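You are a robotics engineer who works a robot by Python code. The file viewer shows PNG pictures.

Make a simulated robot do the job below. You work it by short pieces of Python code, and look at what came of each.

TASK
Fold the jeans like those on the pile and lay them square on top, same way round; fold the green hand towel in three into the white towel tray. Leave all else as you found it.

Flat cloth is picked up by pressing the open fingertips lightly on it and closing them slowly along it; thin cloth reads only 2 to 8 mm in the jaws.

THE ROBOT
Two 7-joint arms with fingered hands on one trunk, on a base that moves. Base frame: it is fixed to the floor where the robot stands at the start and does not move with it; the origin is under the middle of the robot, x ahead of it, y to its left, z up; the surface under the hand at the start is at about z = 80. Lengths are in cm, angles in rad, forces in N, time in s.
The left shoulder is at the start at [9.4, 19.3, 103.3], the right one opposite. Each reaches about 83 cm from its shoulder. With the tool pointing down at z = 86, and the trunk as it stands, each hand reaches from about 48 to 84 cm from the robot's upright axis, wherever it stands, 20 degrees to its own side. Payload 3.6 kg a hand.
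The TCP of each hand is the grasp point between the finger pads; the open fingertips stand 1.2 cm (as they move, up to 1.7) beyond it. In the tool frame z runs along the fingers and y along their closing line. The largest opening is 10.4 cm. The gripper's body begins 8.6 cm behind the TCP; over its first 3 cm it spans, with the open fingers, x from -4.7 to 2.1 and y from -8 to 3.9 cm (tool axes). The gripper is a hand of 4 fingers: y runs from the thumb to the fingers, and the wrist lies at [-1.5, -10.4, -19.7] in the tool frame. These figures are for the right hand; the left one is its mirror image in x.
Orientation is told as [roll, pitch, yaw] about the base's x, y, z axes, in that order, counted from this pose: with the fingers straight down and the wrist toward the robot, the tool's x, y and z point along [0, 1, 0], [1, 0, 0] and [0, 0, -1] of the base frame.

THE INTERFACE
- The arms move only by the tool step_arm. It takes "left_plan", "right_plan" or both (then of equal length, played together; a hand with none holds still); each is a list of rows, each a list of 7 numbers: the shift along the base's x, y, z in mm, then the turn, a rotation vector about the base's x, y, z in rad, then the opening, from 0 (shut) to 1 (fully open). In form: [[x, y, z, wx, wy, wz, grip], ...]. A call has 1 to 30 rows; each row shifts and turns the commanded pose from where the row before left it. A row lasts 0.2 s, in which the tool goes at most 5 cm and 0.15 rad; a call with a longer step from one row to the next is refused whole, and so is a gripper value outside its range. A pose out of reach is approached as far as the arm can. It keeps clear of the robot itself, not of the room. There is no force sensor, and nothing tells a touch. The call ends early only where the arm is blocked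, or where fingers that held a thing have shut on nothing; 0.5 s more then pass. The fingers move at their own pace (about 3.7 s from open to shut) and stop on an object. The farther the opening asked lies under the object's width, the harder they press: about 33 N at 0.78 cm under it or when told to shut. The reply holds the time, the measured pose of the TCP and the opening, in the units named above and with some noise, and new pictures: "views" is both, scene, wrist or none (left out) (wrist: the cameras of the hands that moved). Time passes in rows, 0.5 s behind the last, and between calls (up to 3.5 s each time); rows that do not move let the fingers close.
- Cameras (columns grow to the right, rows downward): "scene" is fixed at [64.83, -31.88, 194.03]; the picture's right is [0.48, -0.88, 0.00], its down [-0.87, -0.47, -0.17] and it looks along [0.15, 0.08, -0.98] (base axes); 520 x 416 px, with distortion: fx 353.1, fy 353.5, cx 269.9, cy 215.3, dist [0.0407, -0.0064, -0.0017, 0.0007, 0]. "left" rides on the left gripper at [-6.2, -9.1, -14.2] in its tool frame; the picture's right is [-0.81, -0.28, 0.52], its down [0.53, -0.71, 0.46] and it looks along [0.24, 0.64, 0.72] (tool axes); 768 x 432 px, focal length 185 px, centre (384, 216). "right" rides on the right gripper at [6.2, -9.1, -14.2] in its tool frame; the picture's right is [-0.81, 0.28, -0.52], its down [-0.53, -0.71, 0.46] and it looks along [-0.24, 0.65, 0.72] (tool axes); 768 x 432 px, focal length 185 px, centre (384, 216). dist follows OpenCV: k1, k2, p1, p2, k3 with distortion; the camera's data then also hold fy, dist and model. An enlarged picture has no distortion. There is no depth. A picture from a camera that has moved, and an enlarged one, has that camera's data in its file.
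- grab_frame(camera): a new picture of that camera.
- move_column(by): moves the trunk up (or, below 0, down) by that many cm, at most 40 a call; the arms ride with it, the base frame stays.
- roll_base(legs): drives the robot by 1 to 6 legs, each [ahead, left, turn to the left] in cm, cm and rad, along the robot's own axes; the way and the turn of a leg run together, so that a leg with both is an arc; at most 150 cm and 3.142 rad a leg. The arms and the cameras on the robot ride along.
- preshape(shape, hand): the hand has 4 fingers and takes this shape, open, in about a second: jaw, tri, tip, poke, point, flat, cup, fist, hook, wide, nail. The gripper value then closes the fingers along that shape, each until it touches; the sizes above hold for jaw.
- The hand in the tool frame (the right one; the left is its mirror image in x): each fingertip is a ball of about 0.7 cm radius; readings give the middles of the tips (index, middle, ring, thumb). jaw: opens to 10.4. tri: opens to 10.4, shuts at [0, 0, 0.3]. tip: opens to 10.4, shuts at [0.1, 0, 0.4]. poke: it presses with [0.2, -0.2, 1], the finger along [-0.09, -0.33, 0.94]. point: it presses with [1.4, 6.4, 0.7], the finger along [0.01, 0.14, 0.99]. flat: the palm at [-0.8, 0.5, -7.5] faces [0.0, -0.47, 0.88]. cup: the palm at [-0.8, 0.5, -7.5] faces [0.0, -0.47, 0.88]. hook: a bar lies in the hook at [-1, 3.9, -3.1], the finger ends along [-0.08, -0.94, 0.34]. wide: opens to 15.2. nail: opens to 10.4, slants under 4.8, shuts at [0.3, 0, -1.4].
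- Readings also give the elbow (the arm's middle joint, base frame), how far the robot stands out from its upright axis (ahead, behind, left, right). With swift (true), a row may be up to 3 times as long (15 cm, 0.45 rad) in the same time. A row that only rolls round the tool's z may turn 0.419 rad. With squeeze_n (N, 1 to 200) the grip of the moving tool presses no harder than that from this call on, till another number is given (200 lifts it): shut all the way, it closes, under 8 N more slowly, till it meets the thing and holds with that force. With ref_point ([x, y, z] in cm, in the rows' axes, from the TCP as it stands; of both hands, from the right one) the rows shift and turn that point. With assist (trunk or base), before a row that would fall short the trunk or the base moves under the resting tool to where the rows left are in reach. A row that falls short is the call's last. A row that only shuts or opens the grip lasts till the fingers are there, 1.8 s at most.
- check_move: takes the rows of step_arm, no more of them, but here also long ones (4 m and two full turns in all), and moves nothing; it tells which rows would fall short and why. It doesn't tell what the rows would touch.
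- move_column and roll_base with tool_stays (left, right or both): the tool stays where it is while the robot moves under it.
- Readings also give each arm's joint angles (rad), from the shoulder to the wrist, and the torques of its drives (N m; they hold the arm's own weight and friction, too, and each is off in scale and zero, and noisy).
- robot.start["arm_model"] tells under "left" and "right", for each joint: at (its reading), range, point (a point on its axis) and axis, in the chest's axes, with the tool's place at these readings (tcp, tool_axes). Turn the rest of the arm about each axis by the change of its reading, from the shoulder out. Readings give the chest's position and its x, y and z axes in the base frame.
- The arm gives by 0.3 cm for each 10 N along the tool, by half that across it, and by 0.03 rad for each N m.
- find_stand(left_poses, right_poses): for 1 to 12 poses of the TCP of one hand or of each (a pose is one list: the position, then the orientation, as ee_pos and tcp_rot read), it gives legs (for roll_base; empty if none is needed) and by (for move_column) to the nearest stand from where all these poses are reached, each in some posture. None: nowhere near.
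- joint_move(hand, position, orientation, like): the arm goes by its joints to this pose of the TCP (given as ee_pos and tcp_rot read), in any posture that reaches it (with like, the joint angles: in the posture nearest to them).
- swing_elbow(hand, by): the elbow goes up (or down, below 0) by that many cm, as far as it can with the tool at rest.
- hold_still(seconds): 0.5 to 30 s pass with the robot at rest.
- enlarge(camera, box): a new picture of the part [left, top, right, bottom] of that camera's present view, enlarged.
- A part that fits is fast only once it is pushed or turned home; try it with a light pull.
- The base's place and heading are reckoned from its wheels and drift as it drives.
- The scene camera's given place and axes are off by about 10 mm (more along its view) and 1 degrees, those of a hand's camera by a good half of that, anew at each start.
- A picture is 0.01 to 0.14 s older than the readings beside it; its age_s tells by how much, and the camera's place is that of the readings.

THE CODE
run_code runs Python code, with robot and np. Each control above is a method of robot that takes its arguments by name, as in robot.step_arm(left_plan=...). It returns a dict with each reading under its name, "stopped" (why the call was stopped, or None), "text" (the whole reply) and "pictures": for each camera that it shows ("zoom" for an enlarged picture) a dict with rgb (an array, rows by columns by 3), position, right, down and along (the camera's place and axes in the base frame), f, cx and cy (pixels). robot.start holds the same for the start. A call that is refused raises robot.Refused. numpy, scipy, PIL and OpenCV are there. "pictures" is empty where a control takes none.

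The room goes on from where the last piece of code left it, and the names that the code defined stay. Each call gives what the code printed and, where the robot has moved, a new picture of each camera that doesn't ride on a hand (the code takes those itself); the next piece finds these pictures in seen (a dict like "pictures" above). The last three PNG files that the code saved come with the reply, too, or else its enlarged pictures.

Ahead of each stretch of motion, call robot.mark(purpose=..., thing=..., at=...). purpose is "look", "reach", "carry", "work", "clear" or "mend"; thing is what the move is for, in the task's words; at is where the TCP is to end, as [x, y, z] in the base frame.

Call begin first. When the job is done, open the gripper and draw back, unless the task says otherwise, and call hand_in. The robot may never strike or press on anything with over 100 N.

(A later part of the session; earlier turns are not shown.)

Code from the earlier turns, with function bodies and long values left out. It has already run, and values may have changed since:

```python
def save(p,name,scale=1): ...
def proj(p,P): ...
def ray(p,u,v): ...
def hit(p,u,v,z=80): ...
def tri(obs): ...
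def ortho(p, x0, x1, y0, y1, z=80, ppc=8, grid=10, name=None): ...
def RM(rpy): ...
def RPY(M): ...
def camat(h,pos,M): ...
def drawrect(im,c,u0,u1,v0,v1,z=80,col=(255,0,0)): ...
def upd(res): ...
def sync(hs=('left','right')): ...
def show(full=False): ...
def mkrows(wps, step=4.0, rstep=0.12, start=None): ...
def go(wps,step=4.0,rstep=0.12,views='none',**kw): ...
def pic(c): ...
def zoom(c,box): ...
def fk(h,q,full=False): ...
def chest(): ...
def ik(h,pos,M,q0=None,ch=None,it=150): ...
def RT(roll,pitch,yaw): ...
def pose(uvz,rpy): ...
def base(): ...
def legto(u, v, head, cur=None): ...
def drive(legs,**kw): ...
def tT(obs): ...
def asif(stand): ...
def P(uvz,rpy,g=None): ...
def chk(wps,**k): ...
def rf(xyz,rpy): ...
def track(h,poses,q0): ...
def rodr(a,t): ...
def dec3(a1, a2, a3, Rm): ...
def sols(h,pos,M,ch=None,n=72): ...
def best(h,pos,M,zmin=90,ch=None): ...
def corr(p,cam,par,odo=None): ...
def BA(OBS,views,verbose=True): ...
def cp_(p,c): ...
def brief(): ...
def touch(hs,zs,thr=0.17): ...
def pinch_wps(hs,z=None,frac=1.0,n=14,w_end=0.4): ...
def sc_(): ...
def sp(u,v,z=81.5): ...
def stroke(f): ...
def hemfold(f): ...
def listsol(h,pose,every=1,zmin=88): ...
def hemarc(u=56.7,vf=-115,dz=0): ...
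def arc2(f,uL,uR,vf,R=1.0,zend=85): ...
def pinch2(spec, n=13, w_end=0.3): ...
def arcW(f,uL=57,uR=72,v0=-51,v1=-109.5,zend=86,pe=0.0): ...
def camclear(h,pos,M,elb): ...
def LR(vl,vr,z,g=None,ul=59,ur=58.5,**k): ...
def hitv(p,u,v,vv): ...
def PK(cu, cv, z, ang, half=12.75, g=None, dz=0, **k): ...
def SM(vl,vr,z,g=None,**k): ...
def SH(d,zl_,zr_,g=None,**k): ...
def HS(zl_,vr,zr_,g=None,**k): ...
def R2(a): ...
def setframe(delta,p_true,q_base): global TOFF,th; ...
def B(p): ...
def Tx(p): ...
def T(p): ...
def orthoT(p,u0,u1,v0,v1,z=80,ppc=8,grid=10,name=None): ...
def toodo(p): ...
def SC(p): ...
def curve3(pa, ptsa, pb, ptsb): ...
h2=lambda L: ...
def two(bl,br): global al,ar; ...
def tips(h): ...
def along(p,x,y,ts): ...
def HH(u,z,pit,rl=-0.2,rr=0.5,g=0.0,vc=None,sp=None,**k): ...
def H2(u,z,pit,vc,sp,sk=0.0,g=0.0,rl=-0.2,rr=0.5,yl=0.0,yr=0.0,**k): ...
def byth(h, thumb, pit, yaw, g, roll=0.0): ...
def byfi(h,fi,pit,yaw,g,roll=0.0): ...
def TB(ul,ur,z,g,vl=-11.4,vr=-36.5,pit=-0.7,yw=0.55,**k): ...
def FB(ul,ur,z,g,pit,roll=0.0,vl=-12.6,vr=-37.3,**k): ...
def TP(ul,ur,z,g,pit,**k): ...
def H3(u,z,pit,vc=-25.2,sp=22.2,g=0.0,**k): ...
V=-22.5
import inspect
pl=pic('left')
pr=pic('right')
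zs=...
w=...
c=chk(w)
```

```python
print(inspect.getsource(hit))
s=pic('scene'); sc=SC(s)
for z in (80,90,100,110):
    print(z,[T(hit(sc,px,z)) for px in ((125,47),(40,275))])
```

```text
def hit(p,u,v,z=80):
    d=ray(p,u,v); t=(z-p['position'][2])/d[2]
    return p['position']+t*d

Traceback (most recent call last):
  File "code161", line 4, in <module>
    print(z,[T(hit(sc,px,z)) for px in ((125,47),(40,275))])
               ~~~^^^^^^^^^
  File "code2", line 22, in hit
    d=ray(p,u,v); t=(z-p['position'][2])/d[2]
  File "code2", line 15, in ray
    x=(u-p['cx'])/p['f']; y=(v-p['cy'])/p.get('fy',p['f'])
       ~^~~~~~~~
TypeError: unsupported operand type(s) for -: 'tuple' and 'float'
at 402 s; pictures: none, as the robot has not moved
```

```python
for z in (80,90,100,110):
    print(z,[T(hit(sc,*px,z)) for px in ((125,47),(40,275))])
```

```text
80 [array([117.5,  23.1,  80. ]), array([35.9, 23.5, 80. ])]
90 [array([112.1,  17.1,  90. ]), array([37.6, 17.4, 90. ])]
100 [array([106.7,  11.1, 100. ]), array([ 39.3,  11.4, 100. ])]
110 [array([101.3,   5.1, 110. ]), array([ 41. ,   5.3, 110. ])]
at 402 s; pictures: none, as the robot has not moved
```

```python
w=[H3(105.4,86.0,-0.22,vc=V,g=0.32,n=3),H3(104.5,92,-0.28,vc=V,g=0.45,n=3),H3(96,99,-0.28,vc=V,sp=28,g=0.7),H3(80,101,-0.2,vc=V-2,sp=40,g=0.85)]
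robot.mark(purpose='clear',thing='green hand towel',at=[float(x) for x in B([80,V-2,101])])
r=go(w,views='wrist')
show(True)
zs=zoom('scene',[150,60,320,196]); save(zs,'a.png',1)
save(r['pictures']['left'],'b.png',2); save(r['pictures']['right'],'c.png',2)
```

```text
left T [ 80.1  -4.4 101.1] pos [75.37, 15.22, 101.1] rot [0.002, -0.204, 0.244] w 8.93 err [0.02 0.07 0.1 ] elb [ 51.   18.8 106.2]
   q [2.316, 1.08, -1.168, 2.084, 1.159, -1.499, 0.941] tau [12.26, -1.39, 8.79, -3.47, -0.48, 0.64, 0.08]
right T [ 79.9 -44.5 101. ] pos [85.0, -23.64, 101.04] rot [0.002, -0.204, 0.251] w 8.86 err [-0.04  0.02  0.04] elb [ 53.3 -70.4 108.5]
   q [2.447, 0.983, -1.323, 2.11, 1.155, -1.511, 1.1] tau [11.48, -2.26, 7.97, -2.39, -0.66, 0.28, -0.01]
base [27.36, -20.26, 0.253] [ 24.8 -27. ] trunk [-26.1, 27.6] chest [ 32.7 -26.8 104.3] out [62.0, 29.0, 53.0, 50.0] stopped None t 405.4
at 405 s; pictures: scene, a.png, b.png, c.png
```

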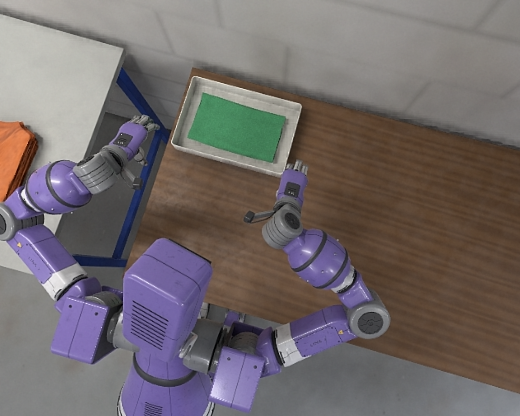

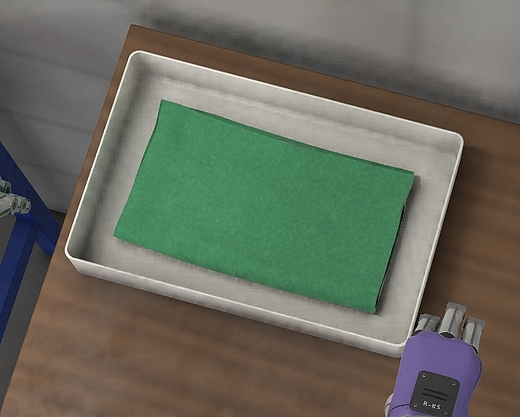

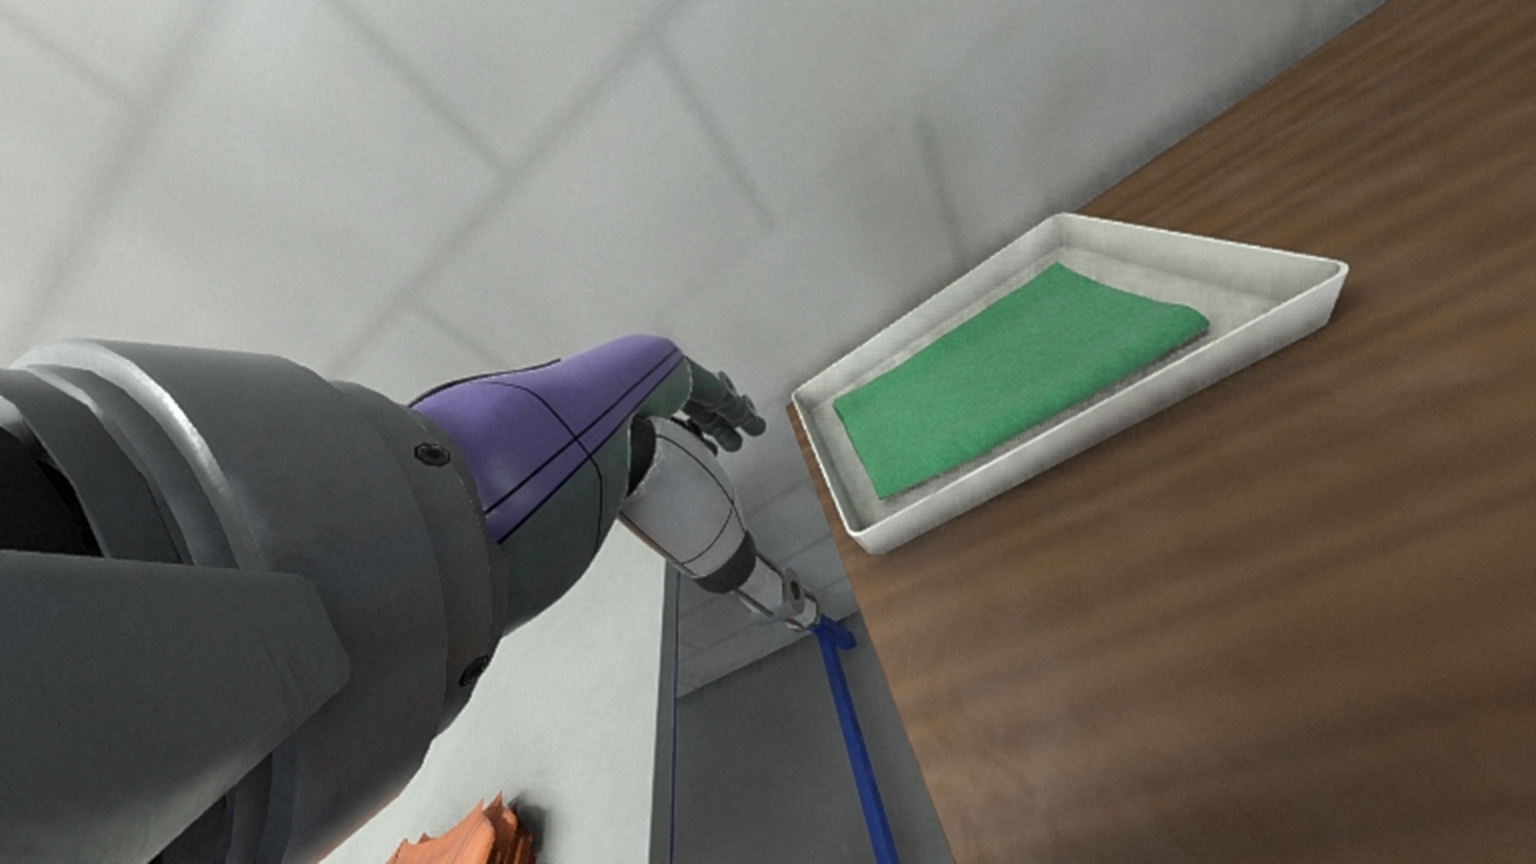

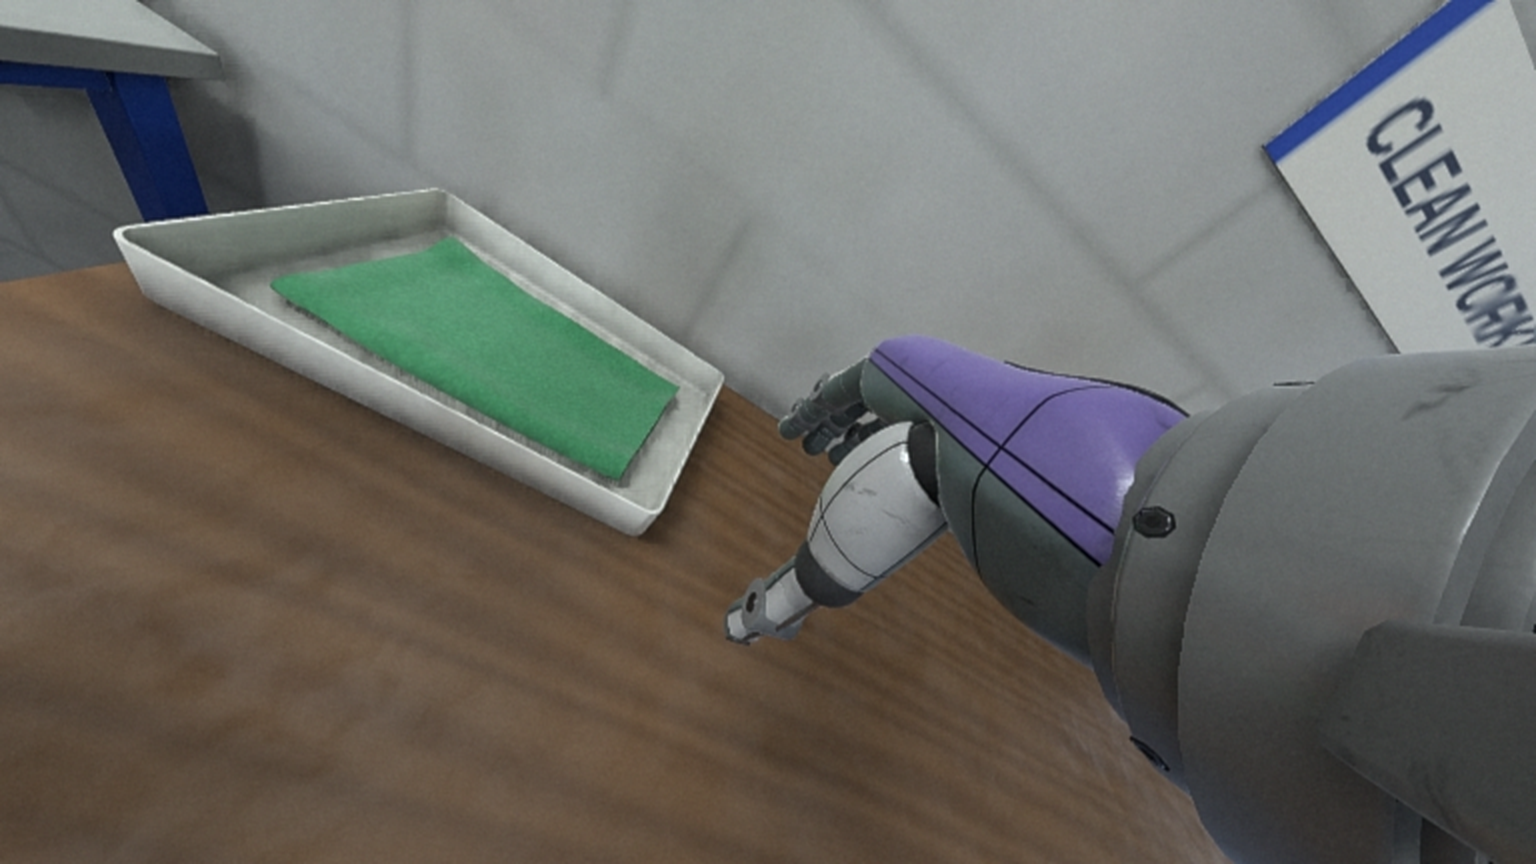

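```python
from PIL import Image
s=pic('scene'); s0=robot.start['pictures']['scene']
im=np.concatenate([s0['rgb'],s['rgb']],1)
Image.fromarray(im.astype(np.uint8)).resize((im.shape[1]*3//2,im.shape[0]*3//2),Image.LANCZOS).save('a.png')
zs=zoom('scene',[150,60,320,196])
o=orthoT(SC(zs),82,116,-48,2,z=81.5,ppc=18,grid=5,name='b.png')
zl=zoom('left',[130,360,330,432]); save(zl,'c.png',1)
print(robot.start['pictures'].keys())
```

```text
dict_keys(['scene', 'right', 'left'])
at 405 s; pictures: a.png, b.png, c.png
```

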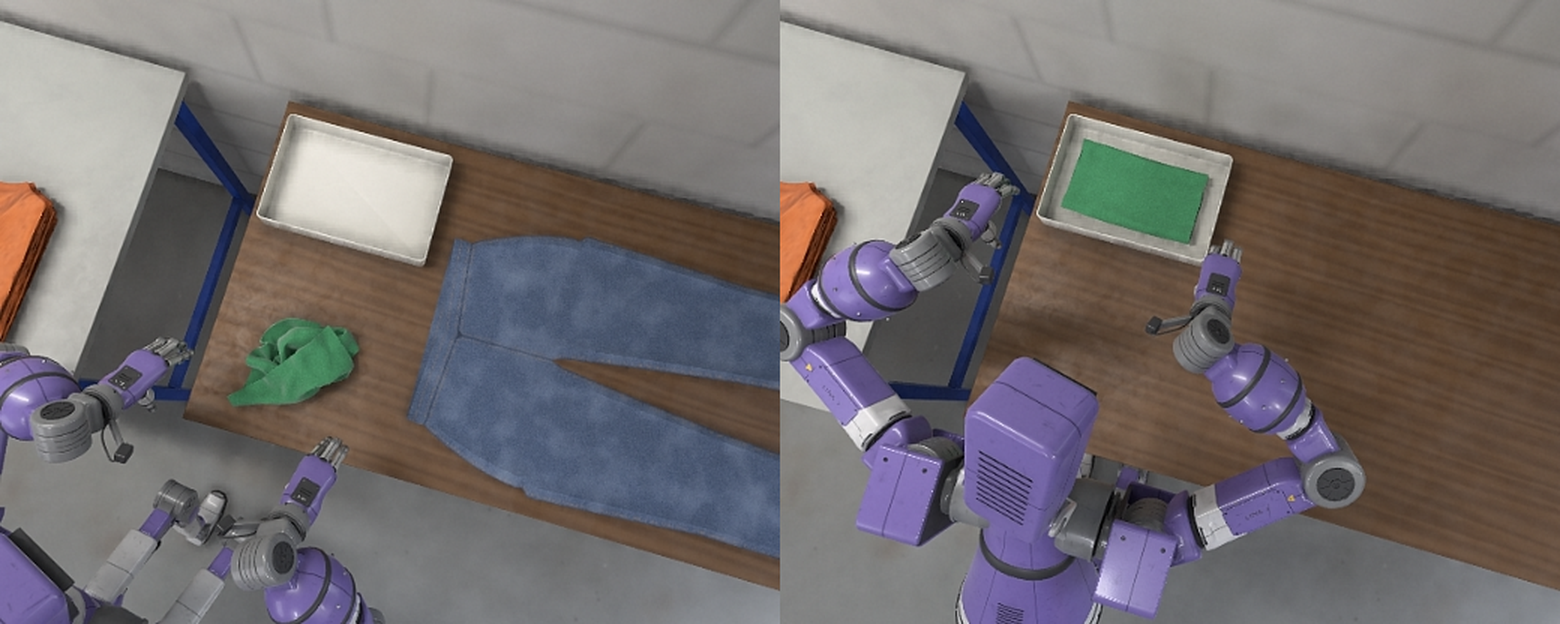

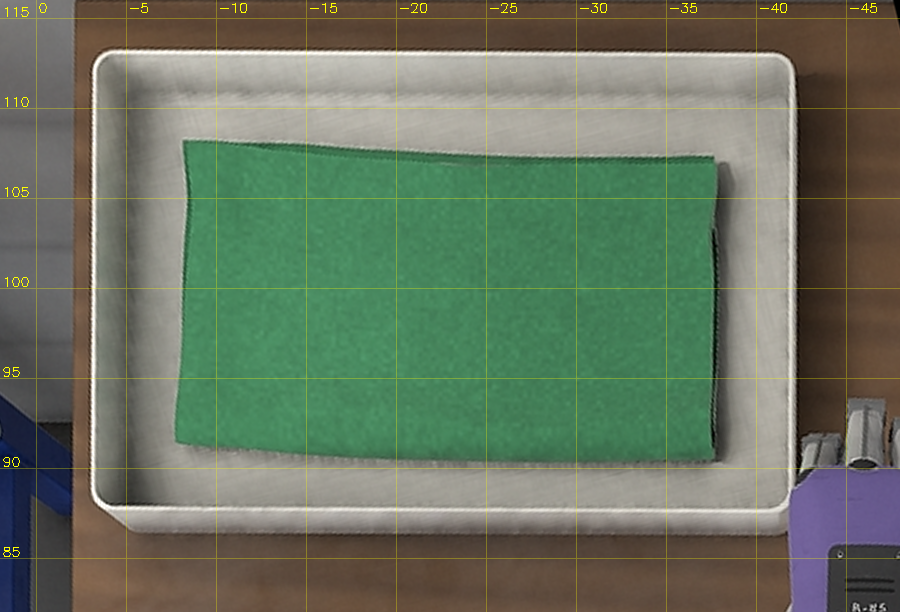

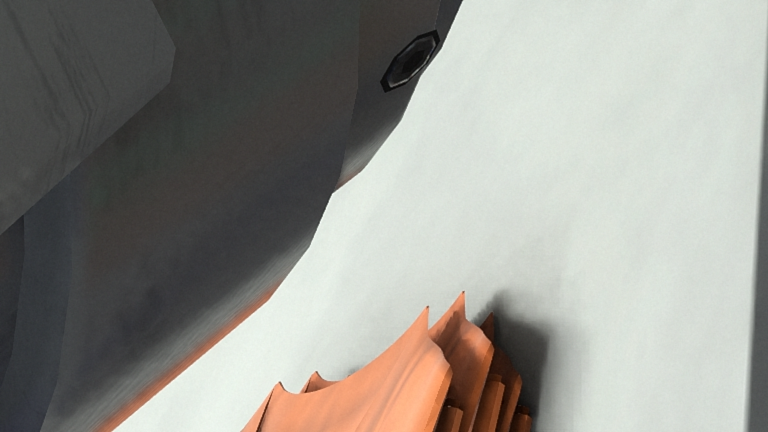

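Request:
hand_in()

```text
Handed in.
```

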